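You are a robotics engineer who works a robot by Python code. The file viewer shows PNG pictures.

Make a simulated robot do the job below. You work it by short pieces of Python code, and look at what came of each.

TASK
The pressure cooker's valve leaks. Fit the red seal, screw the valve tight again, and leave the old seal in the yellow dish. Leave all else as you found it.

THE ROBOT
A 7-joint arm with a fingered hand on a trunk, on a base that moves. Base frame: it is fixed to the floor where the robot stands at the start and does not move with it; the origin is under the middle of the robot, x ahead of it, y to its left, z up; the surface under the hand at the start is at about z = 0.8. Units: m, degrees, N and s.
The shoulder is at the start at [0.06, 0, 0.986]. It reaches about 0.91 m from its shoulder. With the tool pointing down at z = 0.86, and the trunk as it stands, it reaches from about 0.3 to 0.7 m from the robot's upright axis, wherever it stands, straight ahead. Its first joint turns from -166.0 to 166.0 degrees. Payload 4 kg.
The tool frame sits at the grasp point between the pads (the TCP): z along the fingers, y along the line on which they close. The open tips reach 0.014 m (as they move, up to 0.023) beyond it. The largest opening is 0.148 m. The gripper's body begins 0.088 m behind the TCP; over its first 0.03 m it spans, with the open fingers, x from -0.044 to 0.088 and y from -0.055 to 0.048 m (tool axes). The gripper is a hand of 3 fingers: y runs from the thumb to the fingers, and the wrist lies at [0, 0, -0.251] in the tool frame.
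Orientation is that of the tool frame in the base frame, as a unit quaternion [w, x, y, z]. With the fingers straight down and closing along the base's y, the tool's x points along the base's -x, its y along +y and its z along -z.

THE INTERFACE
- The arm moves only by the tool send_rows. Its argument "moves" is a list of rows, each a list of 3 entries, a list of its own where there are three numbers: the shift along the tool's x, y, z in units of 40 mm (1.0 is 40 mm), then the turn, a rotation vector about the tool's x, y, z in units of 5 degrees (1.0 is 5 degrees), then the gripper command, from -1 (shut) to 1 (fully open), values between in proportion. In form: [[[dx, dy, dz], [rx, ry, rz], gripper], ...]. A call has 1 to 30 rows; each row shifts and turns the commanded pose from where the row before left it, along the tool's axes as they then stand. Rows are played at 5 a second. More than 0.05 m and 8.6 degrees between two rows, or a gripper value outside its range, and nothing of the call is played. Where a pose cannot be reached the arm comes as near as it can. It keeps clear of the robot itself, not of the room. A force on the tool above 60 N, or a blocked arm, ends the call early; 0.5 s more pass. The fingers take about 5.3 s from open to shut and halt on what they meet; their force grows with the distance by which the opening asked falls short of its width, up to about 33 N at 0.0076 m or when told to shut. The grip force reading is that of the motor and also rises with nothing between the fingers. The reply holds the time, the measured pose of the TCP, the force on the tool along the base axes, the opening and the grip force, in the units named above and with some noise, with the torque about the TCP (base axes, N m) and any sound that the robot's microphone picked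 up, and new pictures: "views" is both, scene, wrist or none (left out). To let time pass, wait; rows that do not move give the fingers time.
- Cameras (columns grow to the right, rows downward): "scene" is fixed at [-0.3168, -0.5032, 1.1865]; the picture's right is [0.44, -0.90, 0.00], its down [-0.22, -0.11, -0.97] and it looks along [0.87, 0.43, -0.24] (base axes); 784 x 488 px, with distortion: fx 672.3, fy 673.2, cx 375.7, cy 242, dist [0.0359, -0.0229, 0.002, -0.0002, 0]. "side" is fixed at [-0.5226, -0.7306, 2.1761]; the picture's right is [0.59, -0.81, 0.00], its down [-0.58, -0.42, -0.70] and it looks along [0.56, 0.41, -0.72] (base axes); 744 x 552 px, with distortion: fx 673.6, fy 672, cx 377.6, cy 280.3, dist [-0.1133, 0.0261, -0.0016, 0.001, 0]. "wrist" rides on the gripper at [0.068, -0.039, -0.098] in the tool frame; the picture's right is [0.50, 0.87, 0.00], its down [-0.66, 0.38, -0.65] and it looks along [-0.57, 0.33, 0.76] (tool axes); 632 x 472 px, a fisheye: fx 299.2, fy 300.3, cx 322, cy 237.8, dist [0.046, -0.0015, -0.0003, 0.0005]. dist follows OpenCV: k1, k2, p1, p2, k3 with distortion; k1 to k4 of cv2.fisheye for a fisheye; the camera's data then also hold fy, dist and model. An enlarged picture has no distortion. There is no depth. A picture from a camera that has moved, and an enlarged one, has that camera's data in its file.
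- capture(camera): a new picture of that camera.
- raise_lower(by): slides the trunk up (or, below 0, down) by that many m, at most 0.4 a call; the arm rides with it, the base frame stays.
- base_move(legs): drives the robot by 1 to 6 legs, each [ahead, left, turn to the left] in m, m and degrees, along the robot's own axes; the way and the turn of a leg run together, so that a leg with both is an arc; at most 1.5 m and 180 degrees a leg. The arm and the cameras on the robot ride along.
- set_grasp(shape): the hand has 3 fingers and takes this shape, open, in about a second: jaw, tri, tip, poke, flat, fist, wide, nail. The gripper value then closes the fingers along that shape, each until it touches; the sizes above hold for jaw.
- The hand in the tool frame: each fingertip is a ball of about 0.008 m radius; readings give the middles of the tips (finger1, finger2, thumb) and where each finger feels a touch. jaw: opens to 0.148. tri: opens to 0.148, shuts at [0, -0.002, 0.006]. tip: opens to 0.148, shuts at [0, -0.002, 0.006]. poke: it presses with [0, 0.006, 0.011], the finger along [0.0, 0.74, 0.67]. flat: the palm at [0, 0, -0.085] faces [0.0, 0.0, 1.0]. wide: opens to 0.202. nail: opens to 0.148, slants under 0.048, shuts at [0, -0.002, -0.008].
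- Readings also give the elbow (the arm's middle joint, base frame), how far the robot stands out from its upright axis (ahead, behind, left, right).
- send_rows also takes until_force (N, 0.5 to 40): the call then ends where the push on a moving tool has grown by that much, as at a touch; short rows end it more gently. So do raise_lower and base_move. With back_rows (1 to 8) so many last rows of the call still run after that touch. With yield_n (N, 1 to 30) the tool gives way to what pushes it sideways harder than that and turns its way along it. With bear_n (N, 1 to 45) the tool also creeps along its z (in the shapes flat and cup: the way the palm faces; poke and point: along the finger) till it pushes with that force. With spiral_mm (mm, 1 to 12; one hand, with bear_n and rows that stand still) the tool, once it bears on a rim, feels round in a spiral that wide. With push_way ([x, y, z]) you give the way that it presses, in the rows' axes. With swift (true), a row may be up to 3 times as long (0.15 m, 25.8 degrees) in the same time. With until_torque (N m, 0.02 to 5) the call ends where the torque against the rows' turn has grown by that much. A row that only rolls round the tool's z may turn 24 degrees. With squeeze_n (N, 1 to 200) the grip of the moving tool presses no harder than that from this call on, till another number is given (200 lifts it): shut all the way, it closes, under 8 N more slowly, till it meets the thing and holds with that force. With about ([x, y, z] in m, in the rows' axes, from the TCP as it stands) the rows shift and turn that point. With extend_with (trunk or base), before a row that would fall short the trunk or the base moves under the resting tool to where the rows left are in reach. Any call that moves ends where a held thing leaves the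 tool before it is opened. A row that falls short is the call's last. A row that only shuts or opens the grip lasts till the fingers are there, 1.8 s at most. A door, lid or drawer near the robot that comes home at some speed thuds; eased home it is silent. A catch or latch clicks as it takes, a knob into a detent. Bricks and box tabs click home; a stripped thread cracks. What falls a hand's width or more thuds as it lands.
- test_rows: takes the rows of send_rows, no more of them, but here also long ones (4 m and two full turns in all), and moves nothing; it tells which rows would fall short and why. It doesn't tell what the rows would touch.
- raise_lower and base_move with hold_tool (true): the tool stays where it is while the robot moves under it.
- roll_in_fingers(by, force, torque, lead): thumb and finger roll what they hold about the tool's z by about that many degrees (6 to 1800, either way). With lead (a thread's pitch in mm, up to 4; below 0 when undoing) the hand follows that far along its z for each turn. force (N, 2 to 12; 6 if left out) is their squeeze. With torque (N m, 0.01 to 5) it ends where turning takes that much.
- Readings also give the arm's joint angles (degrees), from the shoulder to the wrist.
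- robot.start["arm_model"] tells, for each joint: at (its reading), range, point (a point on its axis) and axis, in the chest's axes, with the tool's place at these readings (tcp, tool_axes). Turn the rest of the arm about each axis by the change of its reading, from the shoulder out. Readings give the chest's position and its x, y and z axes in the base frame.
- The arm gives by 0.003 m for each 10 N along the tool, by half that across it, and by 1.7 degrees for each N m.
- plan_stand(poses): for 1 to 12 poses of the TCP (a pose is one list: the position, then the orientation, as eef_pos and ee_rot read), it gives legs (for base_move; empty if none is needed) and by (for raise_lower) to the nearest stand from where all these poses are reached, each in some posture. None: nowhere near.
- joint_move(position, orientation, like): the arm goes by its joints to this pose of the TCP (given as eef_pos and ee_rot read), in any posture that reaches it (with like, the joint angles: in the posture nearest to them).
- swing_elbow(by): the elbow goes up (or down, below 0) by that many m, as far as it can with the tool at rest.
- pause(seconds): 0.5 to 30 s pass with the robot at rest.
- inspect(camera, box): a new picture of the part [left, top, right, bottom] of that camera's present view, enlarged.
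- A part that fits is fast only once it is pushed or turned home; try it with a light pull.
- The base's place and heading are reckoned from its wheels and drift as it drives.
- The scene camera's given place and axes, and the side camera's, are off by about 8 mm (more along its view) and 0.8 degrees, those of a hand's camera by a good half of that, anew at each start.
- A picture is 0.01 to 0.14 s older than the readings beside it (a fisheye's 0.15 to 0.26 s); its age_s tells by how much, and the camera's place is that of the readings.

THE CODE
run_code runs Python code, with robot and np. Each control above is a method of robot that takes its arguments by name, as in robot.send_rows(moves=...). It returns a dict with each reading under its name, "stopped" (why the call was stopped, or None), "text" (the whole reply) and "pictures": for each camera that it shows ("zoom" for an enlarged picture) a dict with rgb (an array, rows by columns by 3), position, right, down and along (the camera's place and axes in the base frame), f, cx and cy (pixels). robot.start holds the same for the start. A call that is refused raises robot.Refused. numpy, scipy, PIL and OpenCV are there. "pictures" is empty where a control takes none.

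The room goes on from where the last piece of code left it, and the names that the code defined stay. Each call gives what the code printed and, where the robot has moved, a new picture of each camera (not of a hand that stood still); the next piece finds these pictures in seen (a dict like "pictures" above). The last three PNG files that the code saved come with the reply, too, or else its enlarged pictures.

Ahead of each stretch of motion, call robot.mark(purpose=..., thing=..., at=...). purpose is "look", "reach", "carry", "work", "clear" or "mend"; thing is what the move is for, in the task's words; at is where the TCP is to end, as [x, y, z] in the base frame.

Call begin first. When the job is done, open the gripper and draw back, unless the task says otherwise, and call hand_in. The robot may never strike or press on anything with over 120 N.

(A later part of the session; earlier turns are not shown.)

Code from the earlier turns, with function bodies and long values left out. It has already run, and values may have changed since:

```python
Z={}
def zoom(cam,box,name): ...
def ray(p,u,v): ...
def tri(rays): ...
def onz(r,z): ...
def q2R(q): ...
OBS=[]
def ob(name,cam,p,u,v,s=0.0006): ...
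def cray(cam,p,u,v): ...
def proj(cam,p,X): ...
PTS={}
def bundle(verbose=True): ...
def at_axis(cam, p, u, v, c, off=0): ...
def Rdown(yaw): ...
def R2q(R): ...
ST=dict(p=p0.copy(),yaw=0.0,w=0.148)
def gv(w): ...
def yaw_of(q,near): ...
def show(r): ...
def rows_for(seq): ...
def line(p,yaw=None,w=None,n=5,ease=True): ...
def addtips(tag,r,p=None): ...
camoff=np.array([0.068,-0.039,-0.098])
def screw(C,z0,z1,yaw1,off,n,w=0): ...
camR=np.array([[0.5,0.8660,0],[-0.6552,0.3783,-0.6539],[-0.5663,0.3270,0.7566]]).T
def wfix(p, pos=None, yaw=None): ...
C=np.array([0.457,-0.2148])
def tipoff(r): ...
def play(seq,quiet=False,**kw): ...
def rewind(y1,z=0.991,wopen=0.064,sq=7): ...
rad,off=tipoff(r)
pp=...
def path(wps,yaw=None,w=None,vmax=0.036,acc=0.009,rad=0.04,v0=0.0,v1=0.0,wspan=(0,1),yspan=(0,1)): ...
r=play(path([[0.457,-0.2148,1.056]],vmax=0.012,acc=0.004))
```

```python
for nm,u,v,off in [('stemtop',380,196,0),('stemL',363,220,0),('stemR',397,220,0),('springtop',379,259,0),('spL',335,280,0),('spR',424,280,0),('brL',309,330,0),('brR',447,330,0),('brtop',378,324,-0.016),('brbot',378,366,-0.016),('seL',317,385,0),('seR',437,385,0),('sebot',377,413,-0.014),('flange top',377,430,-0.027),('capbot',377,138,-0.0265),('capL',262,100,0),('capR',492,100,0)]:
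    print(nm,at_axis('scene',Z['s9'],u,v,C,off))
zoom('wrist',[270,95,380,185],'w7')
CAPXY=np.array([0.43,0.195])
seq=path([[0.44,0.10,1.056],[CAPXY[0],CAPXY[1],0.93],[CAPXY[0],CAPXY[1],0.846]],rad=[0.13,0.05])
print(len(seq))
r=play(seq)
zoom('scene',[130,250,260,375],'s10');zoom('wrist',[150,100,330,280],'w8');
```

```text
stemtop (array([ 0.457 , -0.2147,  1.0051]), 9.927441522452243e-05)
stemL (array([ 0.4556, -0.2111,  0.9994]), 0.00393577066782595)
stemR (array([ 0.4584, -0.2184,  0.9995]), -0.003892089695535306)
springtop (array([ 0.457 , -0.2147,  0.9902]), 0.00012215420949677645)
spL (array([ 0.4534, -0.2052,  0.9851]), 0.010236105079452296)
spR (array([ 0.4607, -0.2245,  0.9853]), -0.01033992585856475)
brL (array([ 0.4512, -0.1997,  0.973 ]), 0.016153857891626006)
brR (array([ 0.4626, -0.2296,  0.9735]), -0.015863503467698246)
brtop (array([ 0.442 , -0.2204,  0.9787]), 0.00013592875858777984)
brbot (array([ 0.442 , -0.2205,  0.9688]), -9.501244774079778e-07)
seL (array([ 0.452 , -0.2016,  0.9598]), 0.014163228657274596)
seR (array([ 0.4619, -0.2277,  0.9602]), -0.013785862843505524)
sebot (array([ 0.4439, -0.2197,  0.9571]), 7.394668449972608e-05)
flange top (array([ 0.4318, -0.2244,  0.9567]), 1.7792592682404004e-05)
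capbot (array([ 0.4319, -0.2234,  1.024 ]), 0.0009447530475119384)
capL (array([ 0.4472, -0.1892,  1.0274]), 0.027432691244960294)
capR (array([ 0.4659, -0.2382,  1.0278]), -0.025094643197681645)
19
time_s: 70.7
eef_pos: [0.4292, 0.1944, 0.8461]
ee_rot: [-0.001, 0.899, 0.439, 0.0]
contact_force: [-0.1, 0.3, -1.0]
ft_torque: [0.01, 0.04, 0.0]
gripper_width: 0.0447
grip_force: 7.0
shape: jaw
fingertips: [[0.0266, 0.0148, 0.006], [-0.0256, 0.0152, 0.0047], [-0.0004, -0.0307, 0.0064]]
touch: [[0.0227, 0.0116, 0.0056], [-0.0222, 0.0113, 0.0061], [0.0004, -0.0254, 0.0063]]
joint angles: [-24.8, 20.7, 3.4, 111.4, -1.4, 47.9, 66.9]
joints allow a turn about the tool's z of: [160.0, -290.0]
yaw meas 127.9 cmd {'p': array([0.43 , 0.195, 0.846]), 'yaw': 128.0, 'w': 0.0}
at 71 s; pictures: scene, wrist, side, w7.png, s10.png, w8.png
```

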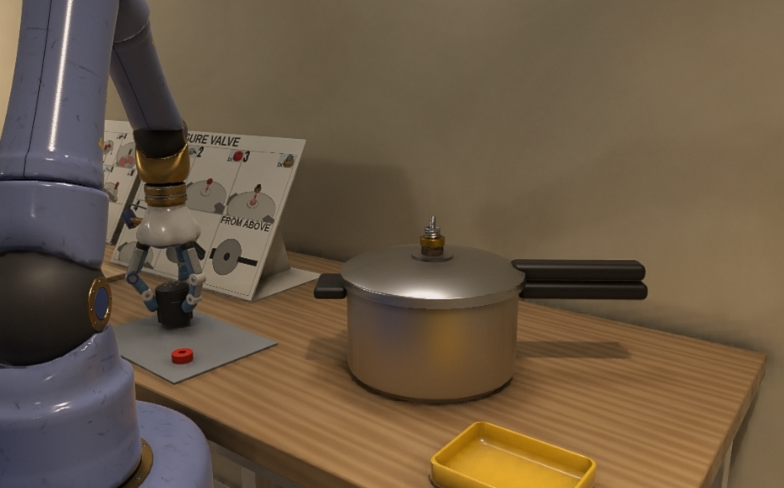

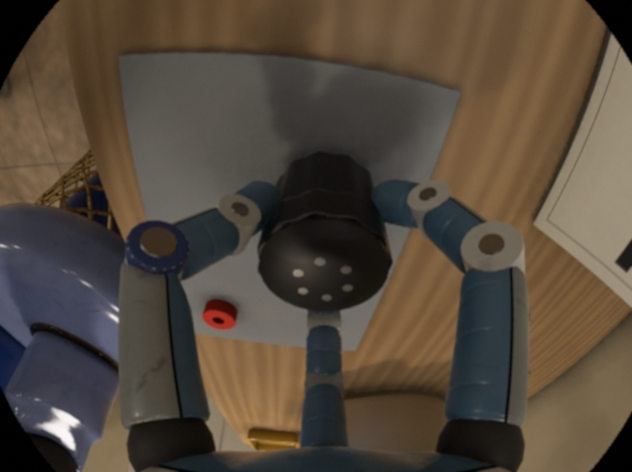

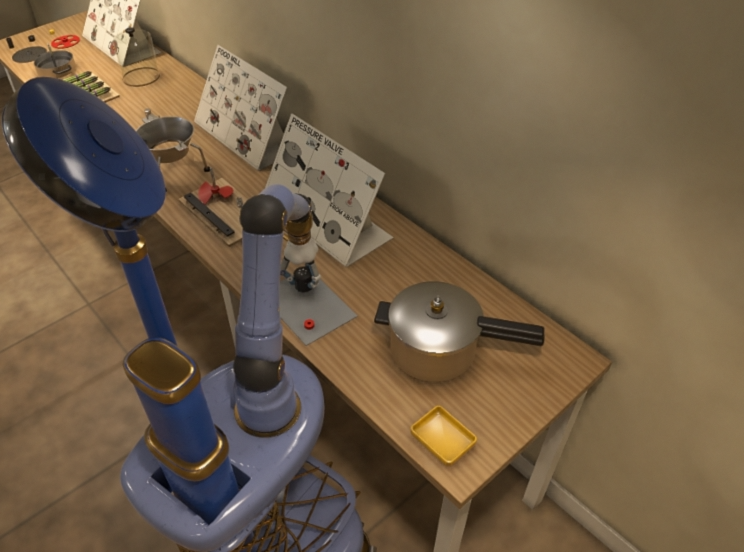

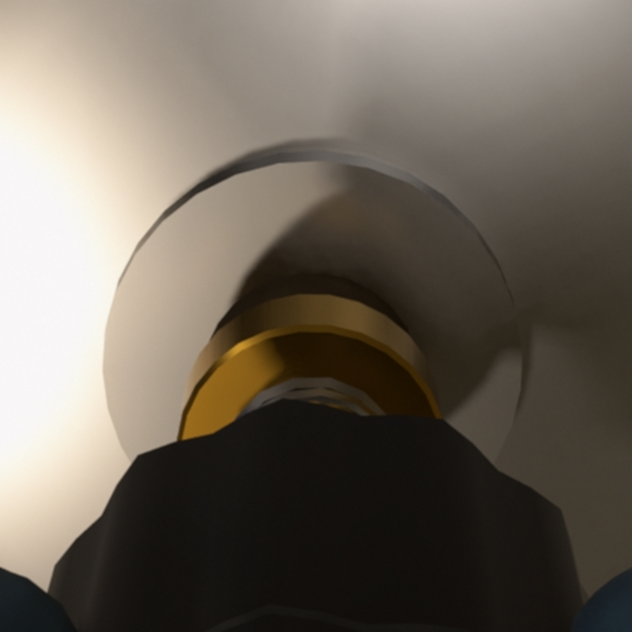

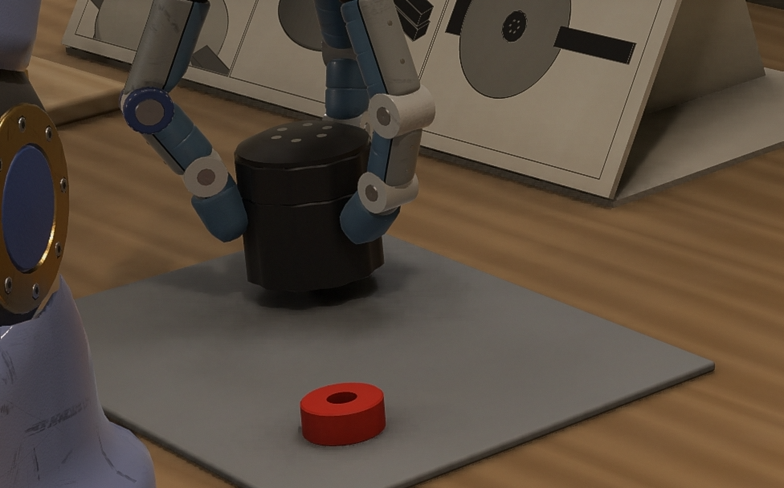

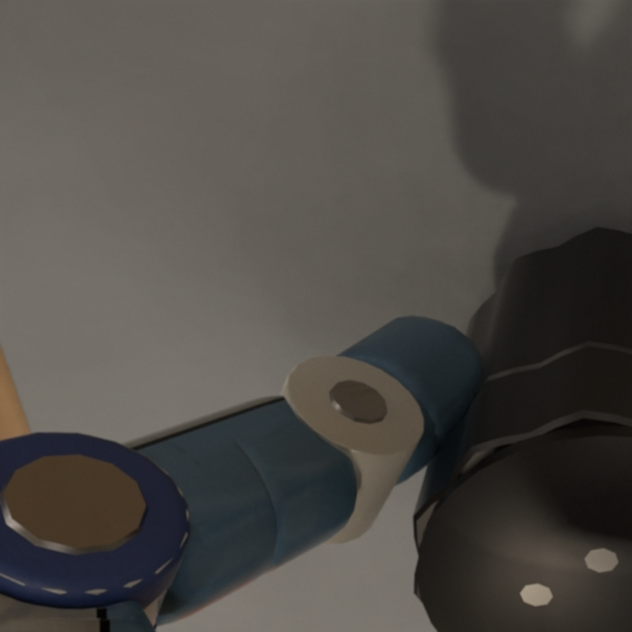

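```python
r=play(line([CAPXY[0],CAPXY[1],0.830],n=8,ease=False),until_force=2.5)
def resync(r,xy=False):
    w=robot.capture(camera='wrist')['pictures']['wrist']
    pm=(np.array(r['eef_pos'])+w['position']-Rdown(ST['yaw'])@camoff)/2
    print('measured',pm,'cmd',ST['p'])
    ST['p'][2]=pm[2]
    if xy: ST['p'][:2]=pm[:2]
    return pm
if r['stopped']:
    resync(r)
    robot.mark(purpose='clear',thing='valve cap',at=list(ST['p']))
    r=play([(ST['p'].copy(),128,0.066)])
    zoom('scene',[130,250,260,375],'s10');zoom('wrist',[180,275,260,355],'w8');zoom('wrist',[255,190,405,360],'w9');zoom('wrist',[420,60,580,260],'w10')
    resync(r)
```

```text
STOPPED stopped in row 7: the force on the tool changed by as much as was asked; the commanded pose now lies on the row's line, as far along as the tool got
time_s: 72.6
eef_pos: [0.4306, 0.1952, 0.8372]
ee_rot: [-0.002, 0.899, 0.439, 0.0]
contact_force: [0.5, 0.1, -0.2]
ft_torque: [0.01, 0.0, 0.01]
gripper_width: 0.0449
grip_force: 6.5
shape: jaw
fingertips: [[0.0266, 0.0148, 0.006], [-0.0256, 0.0152, 0.0047], [-0.0004, -0.0307, 0.0064]]
touch: [[0.023, 0.0112, 0.0058], [-0.0223, 0.0113, 0.0054], [-0.0001, -0.0244, 0.0059]]
joint angles: [-24.9, 21.8, 3.4, 111.8, -1.5, 46.4, 67.0]
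joints allow a turn about the tool's z of: [160.0, -290.0]
stopped in row 7: the force on the tool changed by as much as was asked; the commanded pose now lies on the row's line, as far along as the tool got
yaw meas 127.9 cmd {'p': array([0.43 , 0.195, 0.83 ]), 'yaw': 128.0, 'w': 0.0}
measured [0.4304 0.1952 0.8367] cmd [0.43  0.195 0.83 ]
time_s: 74.0
eef_pos: [0.4305, 0.1951, 0.8373]
ee_rot: [-0.001, 0.899, 0.439, 0.0]
contact_force: [-0.8, 0.4, 1.3]
mean force: [0.19, -0.16, 0.11]
ft_torque: [0.0, -0.02, 0.02]
gripper_width: 0.0646
grip_force: 0.0
shape: jaw
fingertips: [[0.036, 0.0203, 0.0061], [-0.0353, 0.0195, 0.0069], [0.0006, -0.0409, 0.0062]]
joint angles: [-24.9, 21.8, 3.4, 111.8, -1.5, 46.4, 67.1]
joints allow a turn about the tool's z of: [160.0, -290.0]
yaw meas 127.9 cmd {'p': array([0.43  , 0.195 , 0.8367]), 'yaw': 128.0, 'w': 0.066}
measured [0.4303 0.1952 0.8368] cmd [0.43   0.195  0.8367]
at 74 s; pictures: scene, wrist, side, w8.png, w9.png, w10.png
```

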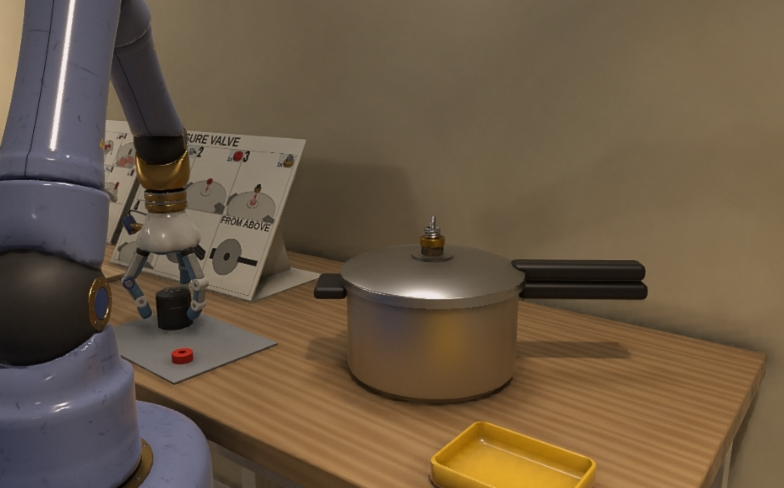

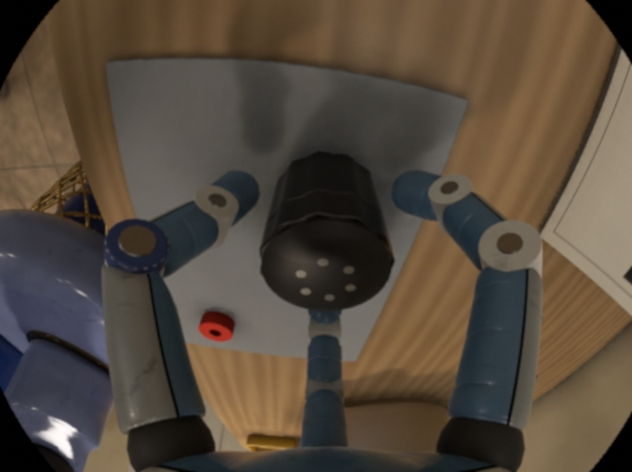

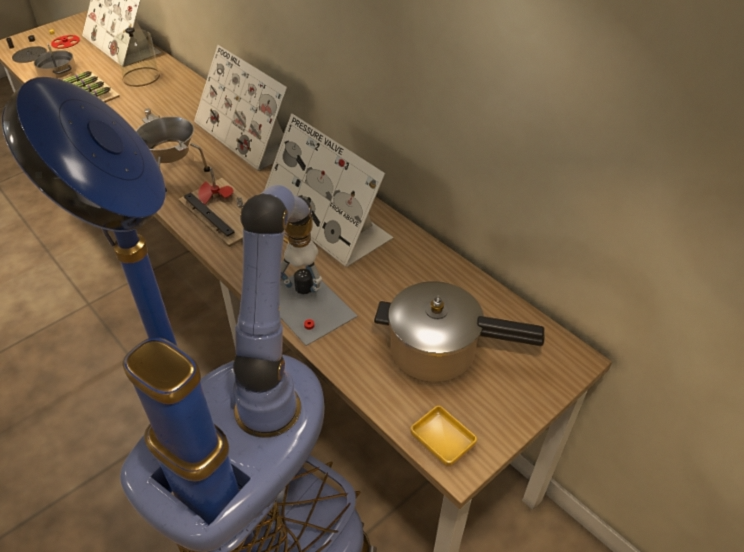

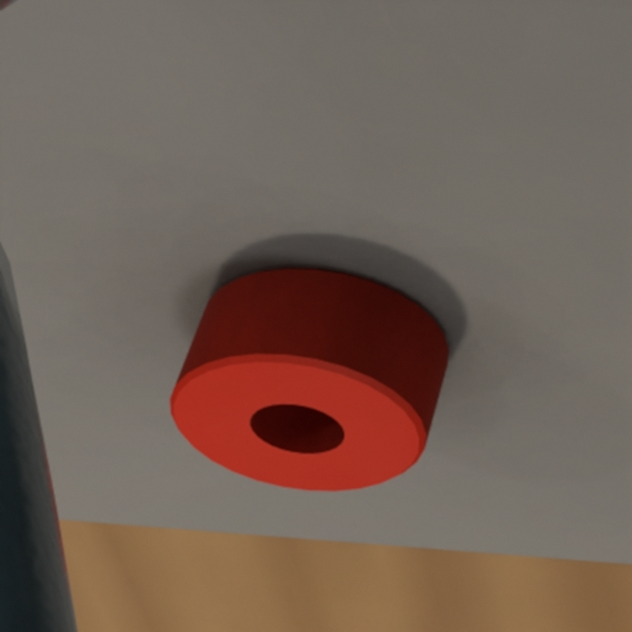

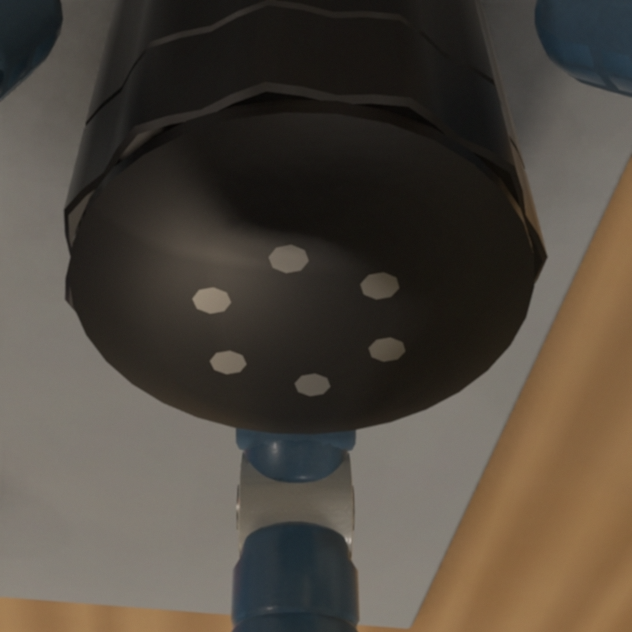

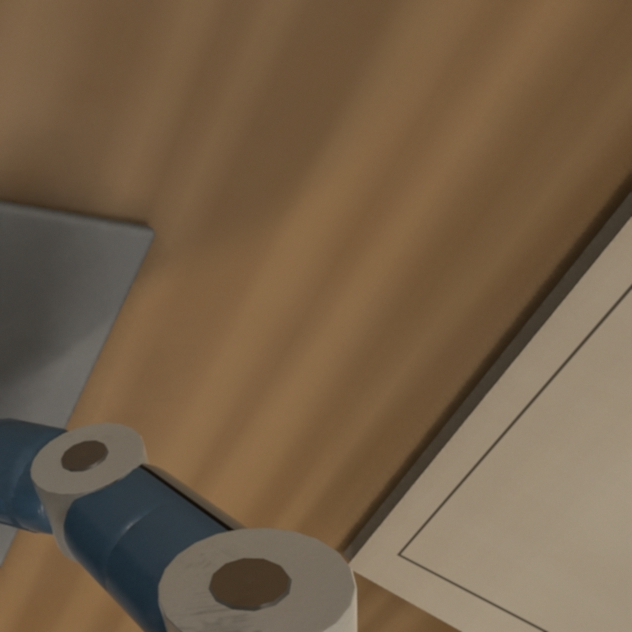

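```python
def wfix(p,pos=None,yaw=None):
    pos=ST['p'] if pos is None else np.array(pos); yaw=ST['yaw'] if yaw is None else yaw
    R=Rdown(yaw); q=dict(p); q['position']=pos+R@camoff
    M=(R@camR+np.array([p['right'],p['down'],p['along']]).T)/2
    U,_,V=np.linalg.svd(M); M=U@V
    q['right'],q['down'],q['along']=M.T
    return q
pos=[0.4302,0.1951,0.8368]
ob('seal','wrist',wfix(Z['w8'],pos),297.5,429,0.002); ob('m2','wrist',wfix(Z['w10'],pos),154,233,0.003); ob('cardin','wrist',wfix(Z['w10'],pos),399,554,0.002)
ob('m1','wrist',wfix(Z['w9'],pos),411,628,0.002)
ob('cap3','wrist',wfix(Z['w9'],pos),301,325.5,0.003)
bundle()
zoom('scene',[140,260,220,340],'s11')
robot.mark(purpose='reach',thing='spring holder',at=[C[0],C[1],0.9805])
seq=path([[CAPXY[0],CAPXY[1],0.93],[0.44,0.06,1.06],[C[0],C[1],1.06],[C[0],C[1],0.9805]],rad=[0.04,0.08,0.03],w=0.048,wspan=(0.25,0.7),acc=0.007)
print(len(seq)); print(np.array([s[0] for s in seq[-8:]]))
r=play(seq+[seq[-1]])
zoom('scene',[385,180,485,270],'s9b');zoom('wrist',[255,170,395,330],'w11');
```

```text
scene [0.0044 0.0044 0.0002] [-0.2814  0.5426  0.479 ] sd [0.0024 0.0023 0.002 ]
side [ 0.0008 -0.0023  0.0074] [0.2906 0.6057 0.0698] sd [0.0038 0.0039 0.0044]
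wrist [-0.0005 -0.0046 -0.0023] [ 0.2446 -0.3948 -0.1623] sd [0.0006 0.0007 0.0012]
cap [ 0.4551 -0.2155  1.0129] sd [0.0005 0.0004 0.0006] [0.7, 0.3, 0.5, 1.4, 0.8]
cap2 [ 0.4569 -0.215   1.0138] sd [0.0004 0.0004 0.0006] [0.6, 0.4]
cap3 [0.4403 0.2679 0.9249] sd [ 8.4258 65.0515 57.3975] [0.0]
cardin [0.5712 0.1606 0.8121] sd [0.0008 0.0008 0.0011] [0.6, 0.9, 0.2, 0.1]
dish0 [ 0.3001 -0.3284  0.828 ] sd [0.0033 0.0014 0.0025] [0.2, 0.4]
dish1 [ 0.2747 -0.4459  0.8295] sd [0.0036 0.0014 0.0034] [0.2, 0.2]
dish2 [ 0.2127 -0.3115  0.8287] sd [0.0035 0.0019 0.0035] [0.1, 0.2]
f1_0 [ 0.2772 -0.1473  1.0728] sd [0.0009 0.0008 0.0009] [0.6, 0.3]
f1_1 [ 0.4509 -0.2724  1.0389] sd [0.0007 0.0006 0.0006] [0.1, 0.6]
f2_0 [ 0.419  -0.1473  1.0728] sd [0.001  0.0009 0.0009] [0.1]
f2_1 [ 0.4102 -0.1803  1.0388] sd [0.0007 0.0006 0.0006] [0.8, 0.6]
m0 [0.2745 0.0582 0.8039] sd [0.0012 0.0013 0.001 ] [0.3, 0.4]
m1 [0.435  0.0109 0.8039] sd [0.0005 0.0007 0.001 ] [0.5, 0.5, 0.4, 0.3]
m2 [0.5015 0.2394 0.804 ] sd [0.0007 0.0008 0.0011] [0.2, 0.9, 0.9, 0.5]
seal [0.3303 0.0934 0.8167] sd [0.0006 0.0008 0.0009] [0.3, 0.3, 0.3, 0.7, 0.5, 0.4]
tab [ 0.6921 -0.6149  0.8015] sd [0.0051 0.0018 0.003 ] [0.0, 0.1]
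th_0 [ 0.3482 -0.2704  1.0729] sd [0.0009 0.0008 0.0008] [0.5, 0.2]
th_1 [ 0.5104 -0.1906  1.0394] sd [0.0007 0.0006 0.0006] [0.6]
22
[[ 0.4512 -0.1216  1.06  ]
 [ 0.4534 -0.1573  1.06  ]
 [ 0.4557 -0.1931  1.0593]
 [ 0.457  -0.2141  1.0385]
 [ 0.457  -0.2148  1.0136]
 [ 0.457  -0.2148  0.9957]
 [ 0.457  -0.2148  0.9846]
 [ 0.457  -0.2148  0.9805]]
time_s: 78.7
eef_pos: [0.4579, -0.2139, 0.9794]
ee_rot: [-0.002, 0.899, 0.439, 0.0]
contact_force: [-0.3, -0.3, 0.5]
ft_torque: [-0.04, -0.02, 0.0]
gripper_width: 0.0473
grip_force: 0.0
shape: jaw
fingertips: [[0.028, 0.0159, 0.0064], [-0.0275, 0.0158, 0.0055], [0.0001, -0.032, 0.0065]]
joint angles: [13.1, 17.8, -19.2, 91.1, 6.2, 72.4, 4.6]
joints allow a turn about the tool's z of: [210.0, -180.0]
yaw meas 127.9 cmd {'p': array([ 0.457 , -0.2148,  0.9805]), 'yaw': 128.0, 'w': 0.048}
at 79 s; pictures: scene, wrist, side, s11.png, s9b.png, w11.png
```

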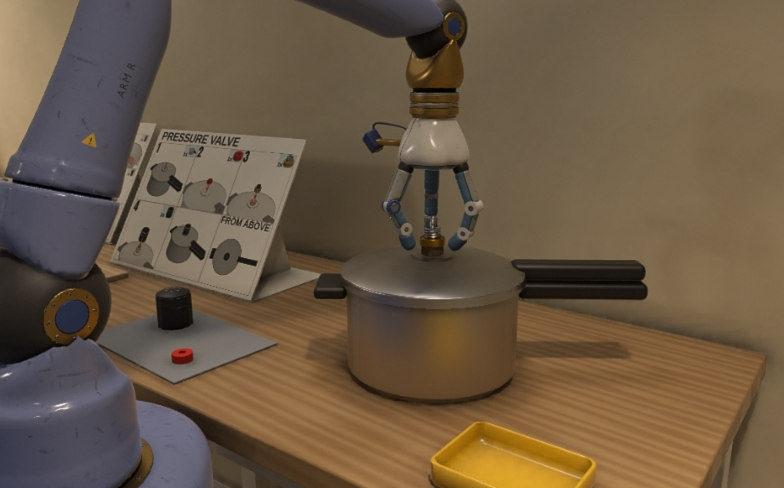

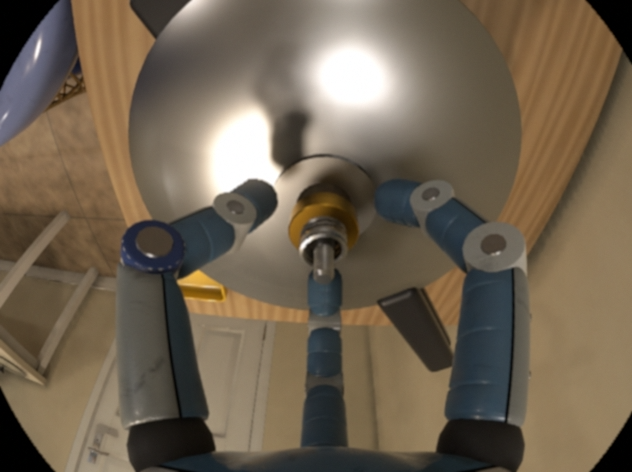

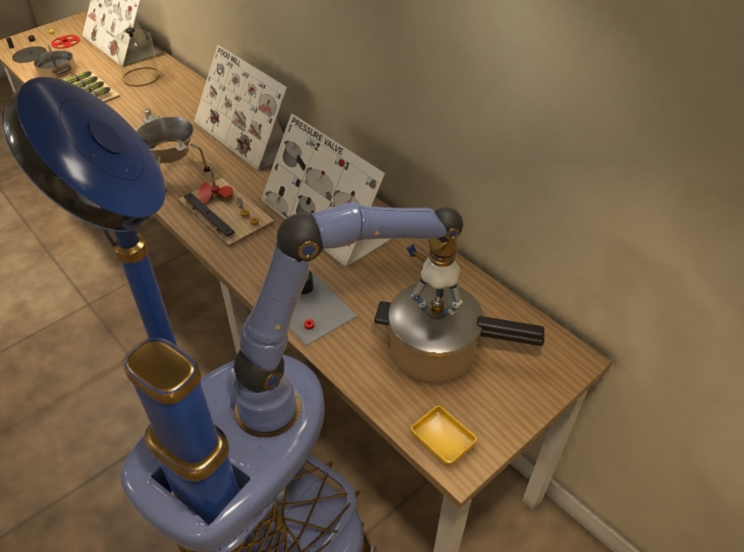

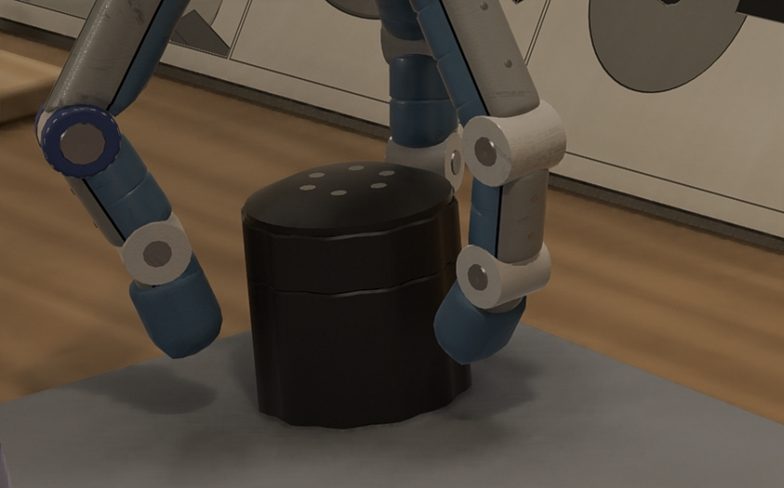

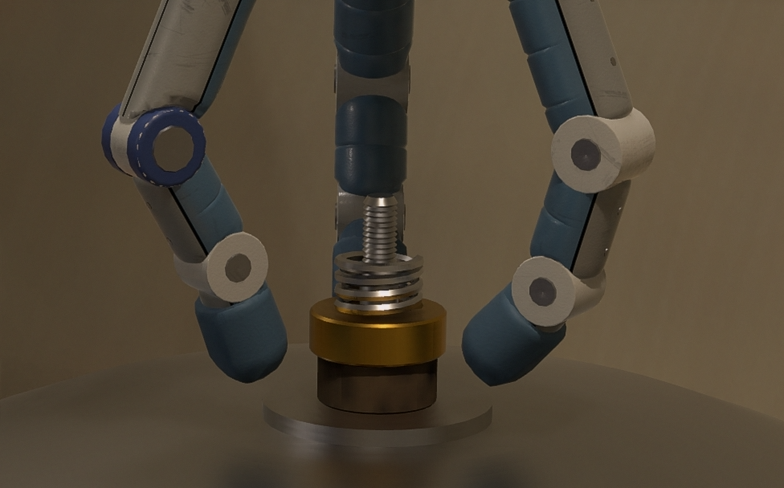

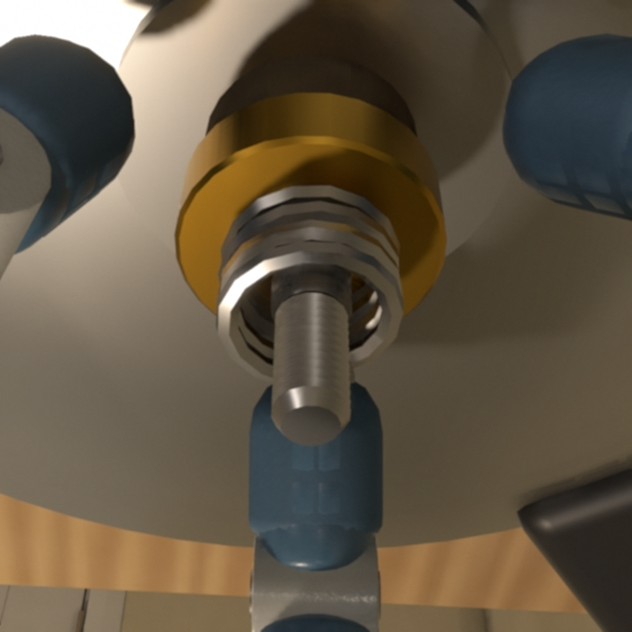

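```python
ob('cap3','scene',Z['s11'],347.5,180.3,0.0004)
ST['p'][:2]+=[0.0005,0.0006]
ob('stem','wrist',wfix(Z['w11']),311,425,0.004); ob('stem','scene',Z['s9'],380,196,0.0004)
bundle(False); print(PTS['stem'],PTS['cap3'],PTS['seal'])
pp=np.array([C[0],C[1],0.9808])
r=play([(pp,128,0.040),(pp,128,0),(pp,128,0)],squeeze_n=5); print(tipoff(r))
zoom('scene',[385,180,485,270],'s9b');zoom('wrist',[255,170,395,330],'w12');
```

```text
[ 0.4577 -0.214   1.0048] [0.431  0.1949 0.861 ] [0.3306 0.0935 0.8171]
time_s: 80.9
eef_pos: [0.4574, -0.2158, 0.9808]
ee_rot: [-0.001, 0.899, 0.439, 0.0]
contact_force: [0.5, -0.5, -0.9]
mean force: [-0.14, 0.16, 0.05]
ft_torque: [-0.01, -0.02, 0.0]
gripper_width: 0.0252
grip_force: 3.7
shape: jaw
fingertips: [[0.0187, 0.0104, 0.0058], [-0.0194, 0.0102, 0.0063], [-0.0003, -0.0209, 0.0064]]
touch: [[0.0133, 0.0078, 0.0055], [-0.0133, 0.0067, 0.0067], [-0.0013, -0.0152, 0.0065]]
joint angles: [13.2, 17.8, -19.3, 90.9, 6.2, 72.5, 4.4]
joints allow a turn about the tool's z of: [210.0, -180.0]
yaw meas 127.9 cmd {'p': array([ 0.457 , -0.2148,  0.9808]), 'yaw': 128.0, 'w': 0.0}
(array([0.0214, 0.0219, 0.0209]), array([-0.0003,  0.0005]))
at 81 s; pictures: scene, wrist, side, s9b.png, w12.png
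```

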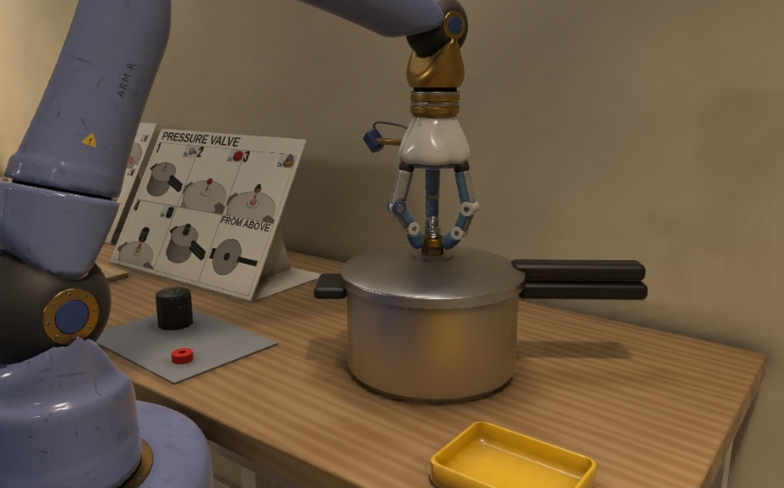

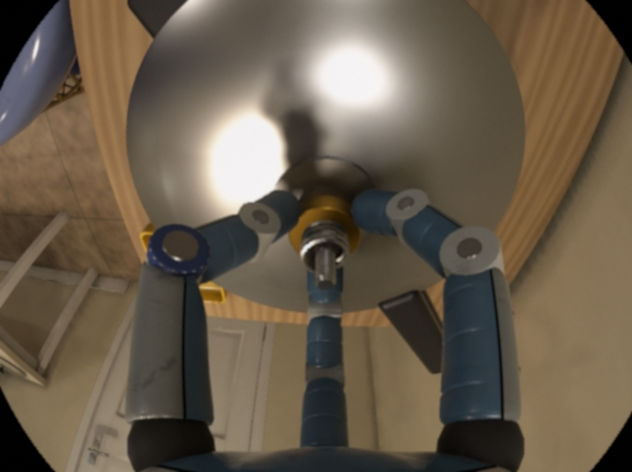

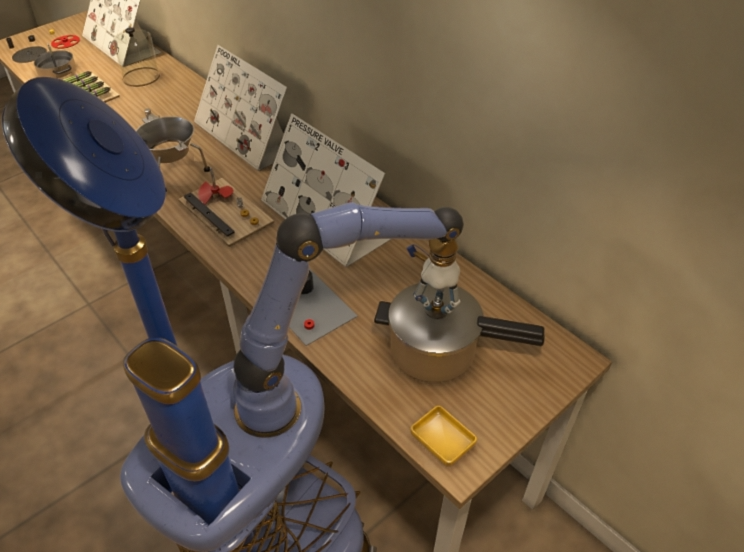

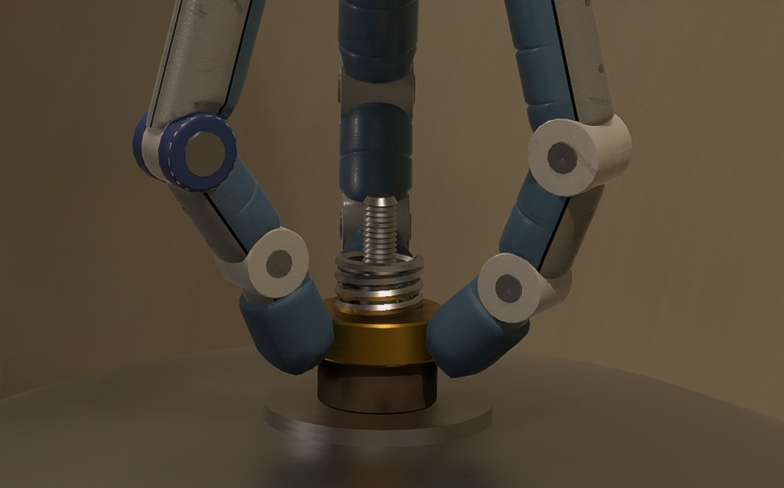

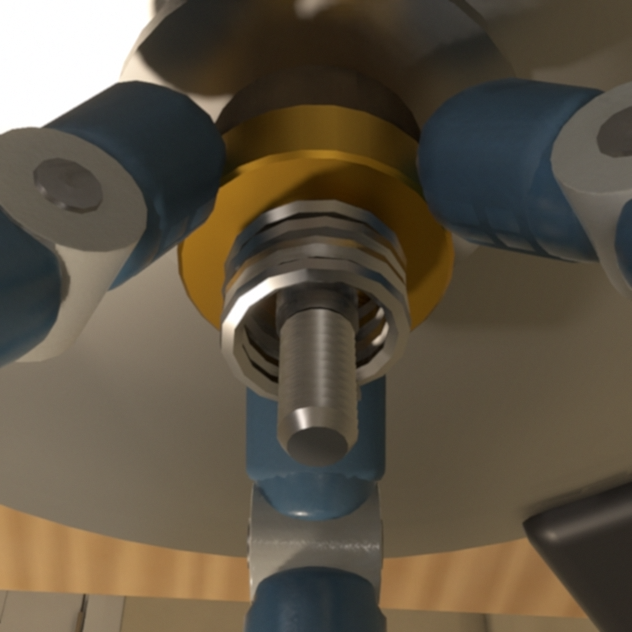

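```python
OBS[:]=[o for o in OBS if not (o[0]=='stem' and o[1]=='wrist')]
ob('stem','wrist',wfix(Z['w12']),318,446,0.004)
bundle(False); print(PTS['stem'],PTS['cap3'],PTS['seal'])
HXY=np.array([0.415,0.075])
robot.mark(purpose='carry',thing='spring holder',at=[HXY[0],HXY[1],0.8165])
r=play(line([C[0],C[1],1.03],n=10,ease=False),until_force=5)
zoom('scene',[385,180,485,270],'s9b');zoom('wrist',[255,130,395,290],'w13');
```

```text
[ 0.4571 -0.2151  1.0053] [0.4307 0.1952 0.8604] [0.3302 0.0934 0.8165]
time_s: 83.4
eef_pos: [0.4566, -0.2141, 1.028]
ee_rot: [-0.001, 0.899, 0.439, 0.0]
contact_force: [0.5, -0.1, -1.4]
ft_torque: [-0.03, 0.0, 0.01]
gripper_width: 0.0261
grip_force: 5.5
shape: jaw
fingertips: [[0.0187, 0.0104, 0.0058], [-0.0183, 0.0105, 0.0057], [0.0, -0.0203, 0.0061]]
touch: [[0.0125, 0.0086, 0.0061], [-0.0139, 0.0068, 0.0056], [-0.0007, -0.0148, 0.006]]
joint angles: [13.3, 16.5, -19.4, 83.9, 5.6, 80.6, 5.0]
joints allow a turn about the tool's z of: [210.0, -180.0]
yaw meas 127.9 cmd {'p': array([ 0.457 , -0.2148,  1.03  ]), 'yaw': 128.0, 'w': 0.0}
at 83 s; pictures: scene, wrist, side, s9b.png, w13.png
```

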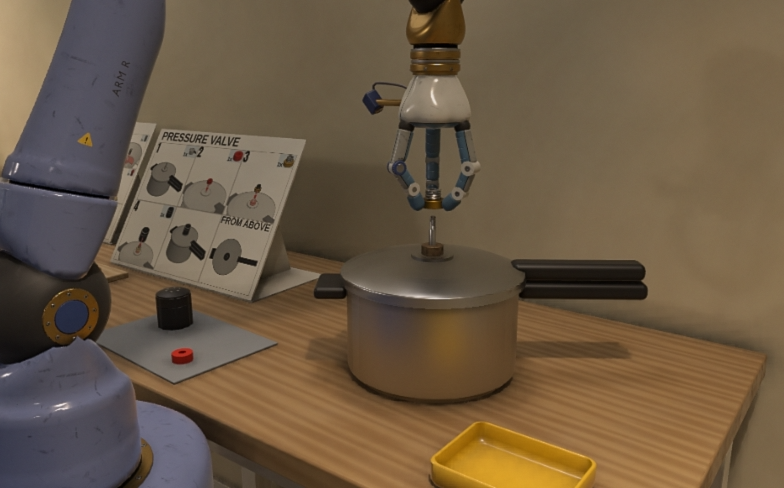

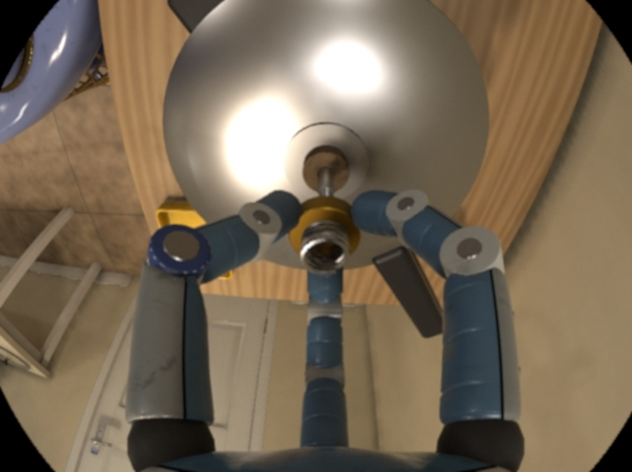

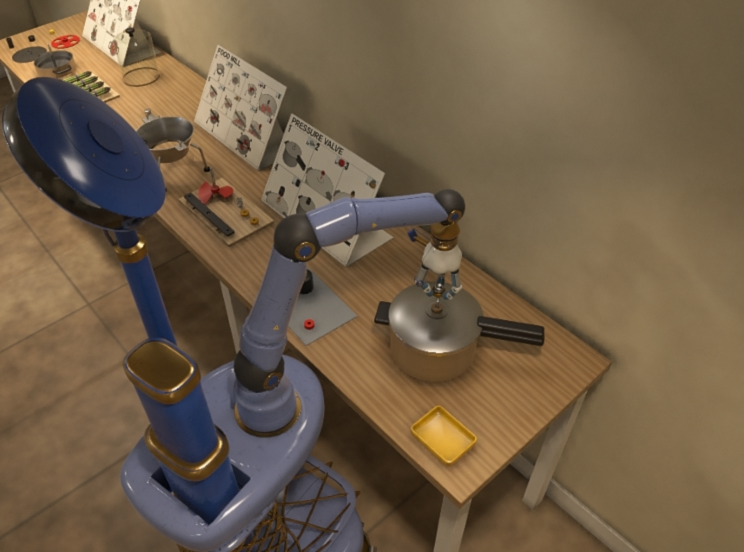

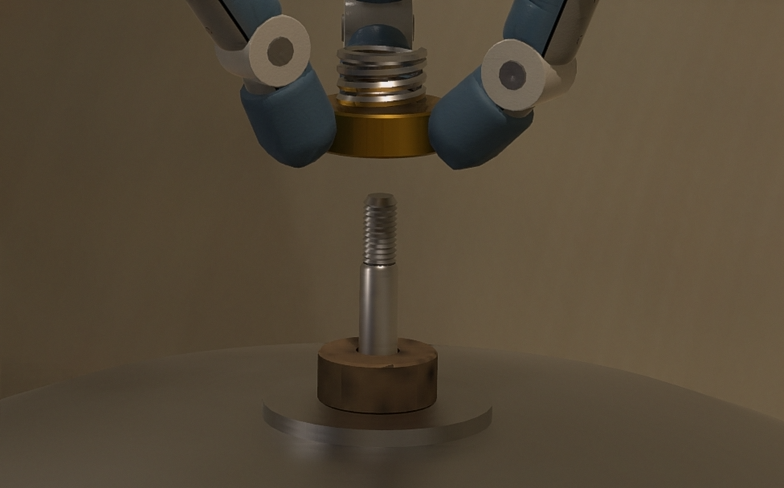

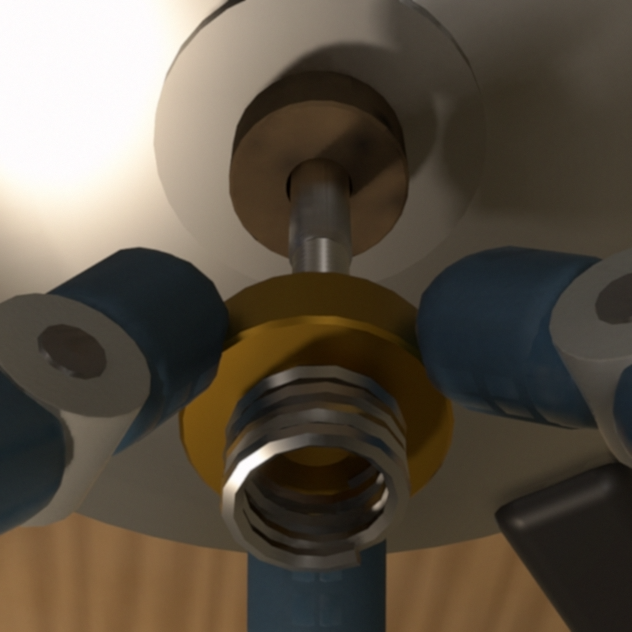

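```python
Z['ref_holder_s']=Z['s9b']; Z['ref_holder_w']=Z['w13']
seq=path([[0.445,-0.13,1.04],[HXY[0],HXY[1],1.0],[HXY[0],HXY[1],0.823]],rad=[0.05,0.09],acc=0.008)
print(len(seq))
r=play(seq,quiet=True)
r=play(line([HXY[0],HXY[1],0.813],n=6,ease=False),until_force=2)
if r['stopped']:
    resync(r)
    robot.mark(purpose='clear',thing='spring holder',at=list(ST['p']))
    r=play([(ST['p'].copy(),128,0.046)])
    resync(r)
zoom('scene',[190,290,270,370],'s12');zoom('wrist',[255,170,395,330],'w14');zoom('wrist',[100,130,230,260],'w15');
```

```text
17
STOPPED stopped in row 3: the force on the tool changed by as much as was asked; the commanded pose now lies on the row's line, as far along as the tool got
time_s: 88.4
eef_pos: [0.415, 0.0754, 0.82]
ee_rot: [-0.002, 0.899, 0.439, 0.0]
contact_force: [0.9, -0.4, 0.7]
ft_torque: [0.02, 0.06, -0.02]
gripper_width: 0.0249
grip_force: 5.1
shape: jaw
fingertips: [[0.0187, 0.0104, 0.0058], [-0.0183, 0.0105, 0.0057], [0.0002, -0.0207, 0.0059]]
touch: [[0.014, 0.0079, 0.0065], [-0.0146, 0.0071, 0.0063], [-0.001, -0.0173, 0.0089]]
joint angles: [-12.4, 16.3, -0.8, 124.4, 0.7, 39.3, 49.2]
joints allow a turn about the tool's z of: [180.0, -280.0]
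stopped in row 3: the force on the tool changed by as much as was asked; the commanded pose now lies on the row's line, as far along as the tool got
yaw meas 127.9 cmd {'p': array([0.415, 0.075, 0.813]), 'yaw': 128.0, 'w': 0.0}
measured [0.4148 0.0751 0.8197] cmd [0.415 0.075 0.813]
time_s: 89.8
eef_pos: [0.4149, 0.0755, 0.8199]
ee_rot: [-0.001, 0.899, 0.439, 0.0]
contact_force: [-0.5, -0.8, -0.1]
mean force: [0.23, 0.02, 0.57]
ft_torque: [-0.02, -0.02, 0.0]
gripper_width: 0.0466
grip_force: 0.0
shape: jaw
fingertips: [[0.0269, 0.0158, 0.0064], [-0.0271, 0.0155, 0.0061], [-0.0002, -0.0311, 0.0068]]
touch: [-, [-0.0272, 0.0153, 0.0156], -]
joint angles: [-12.5, 16.3, -0.8, 124.4, 0.6, 39.3, 49.3]
joints allow a turn about the tool's z of: [180.0, -280.0]
yaw meas 127.9 cmd {'p': array([0.415 , 0.075 , 0.8197]), 'yaw': 128.0, 'w': 0.046}
measured [0.4147 0.0752 0.8196] cmd [0.415  0.075  0.8197]
at 90 s; pictures: scene, wrist, side, s12.png, w14.png, w15.png
```

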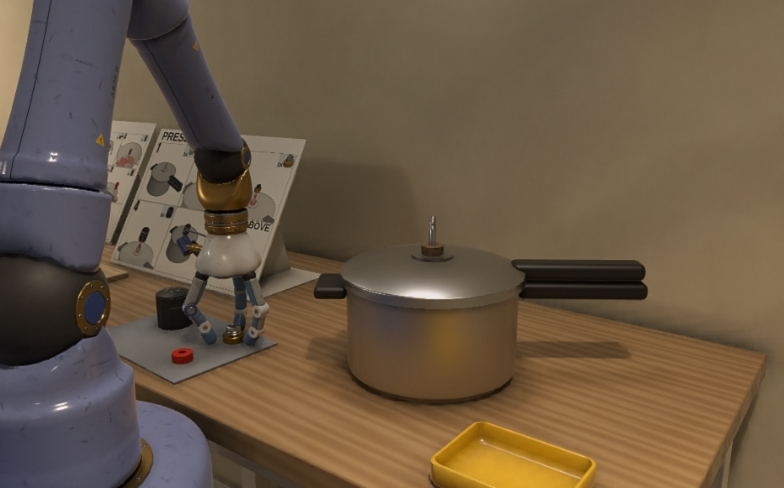

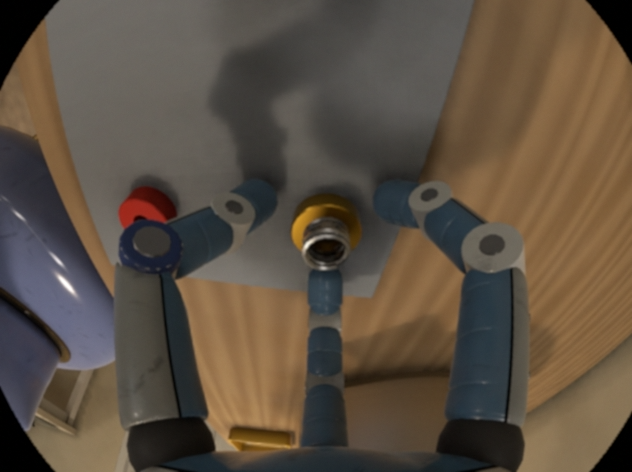

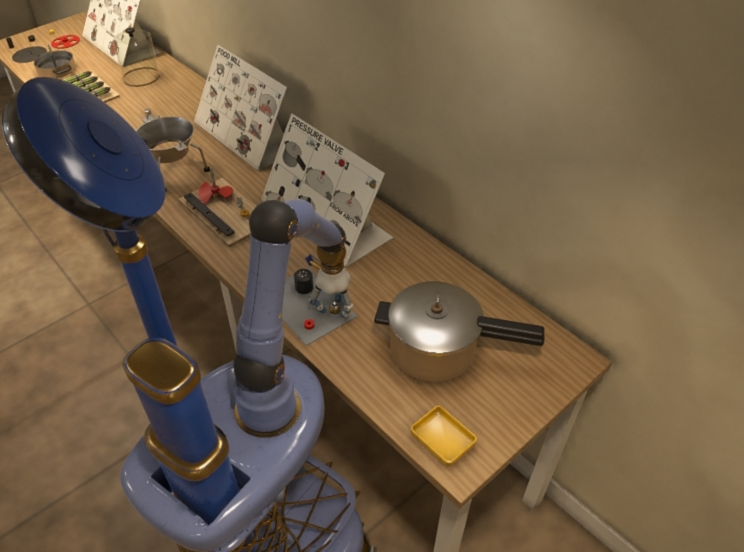

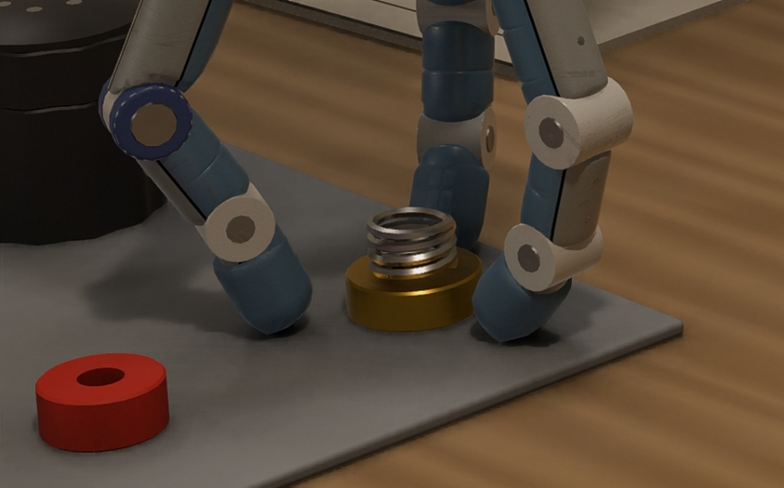

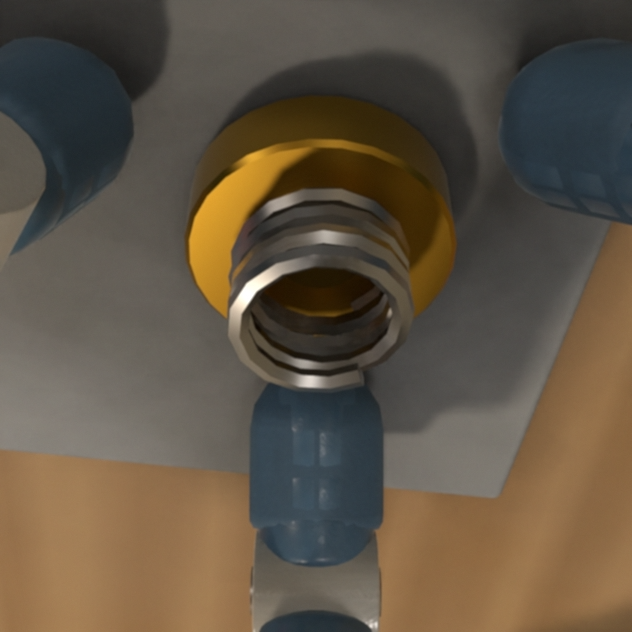

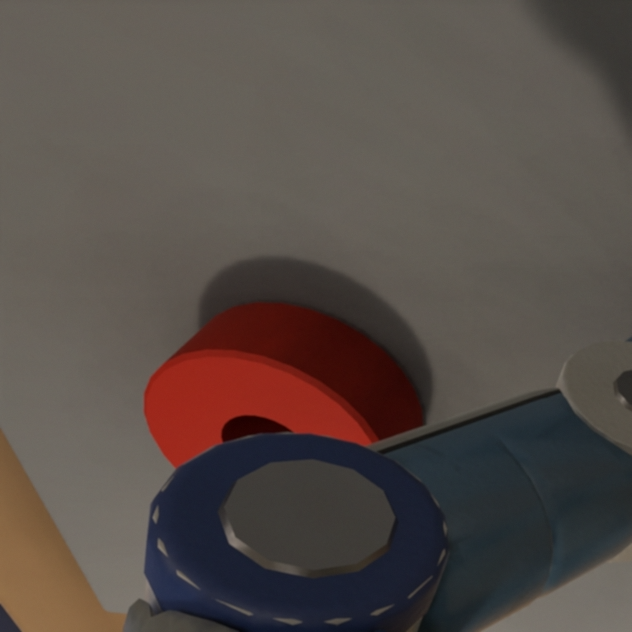

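```python
robot.mark(purpose='reach',thing='old seal',at=[C[0],C[1],0.9728])
seq=path([[HXY[0],HXY[1],1.0],[0.44,-0.10,1.05],[C[0],C[1],1.05],[C[0],C[1],0.9735]],rad=[0.08,0.05,0.022],w=0.042,wspan=(0.3,0.5),acc=0.007)
print(len(seq)); print(np.array([s[0] for s in seq[-8:]]))
r=play(seq+[seq[-1]]*2); resync(r); ST['p'][2]=0.9735
zoom('scene',[385,180,485,270],'s9b');zoom('wrist',[255,170,395,330],'w11');
```

```text
20
[[ 0.444  -0.1271  1.049 ]
 [ 0.4492 -0.1619  1.05  ]
 [ 0.4543 -0.1966  1.0498]
 [ 0.457  -0.2148  1.0294]
 [ 0.457  -0.2148  1.0054]
 [ 0.457  -0.2148  0.988 ]
 [ 0.457  -0.2148  0.9774]
 [ 0.457  -0.2148  0.9735]]
time_s: 94.4
eef_pos: [0.4582, -0.2145, 0.9719]
ee_rot: [-0.001, 0.899, 0.439, 0.0]
contact_force: [0.9, -0.6, -0.2]
mean force: [0.19, 0.05, 0.1]
ft_torque: [-0.03, -0.01, 0.04]
gripper_width: 0.0426
grip_force: 0.1
shape: jaw
fingertips: [[0.0258, 0.0137, 0.0068], [-0.025, 0.0152, 0.0058], [0.0004, -0.0288, 0.0055]]
joint angles: [13.8, 18.1, -18.5, 91.5, 6.1, 71.4, 4.5]
joints allow a turn about the tool's z of: [210.0, -190.0]
yaw meas 127.9 cmd {'p': array([ 0.457 , -0.2148,  0.9735]), 'yaw': 128.0, 'w': 0.042}
measured [ 0.4583 -0.2143  0.9731] cmd [ 0.457  -0.2148  0.9735]
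at 94 s; pictures: scene, wrist, side, s9b.png, w11.png
```

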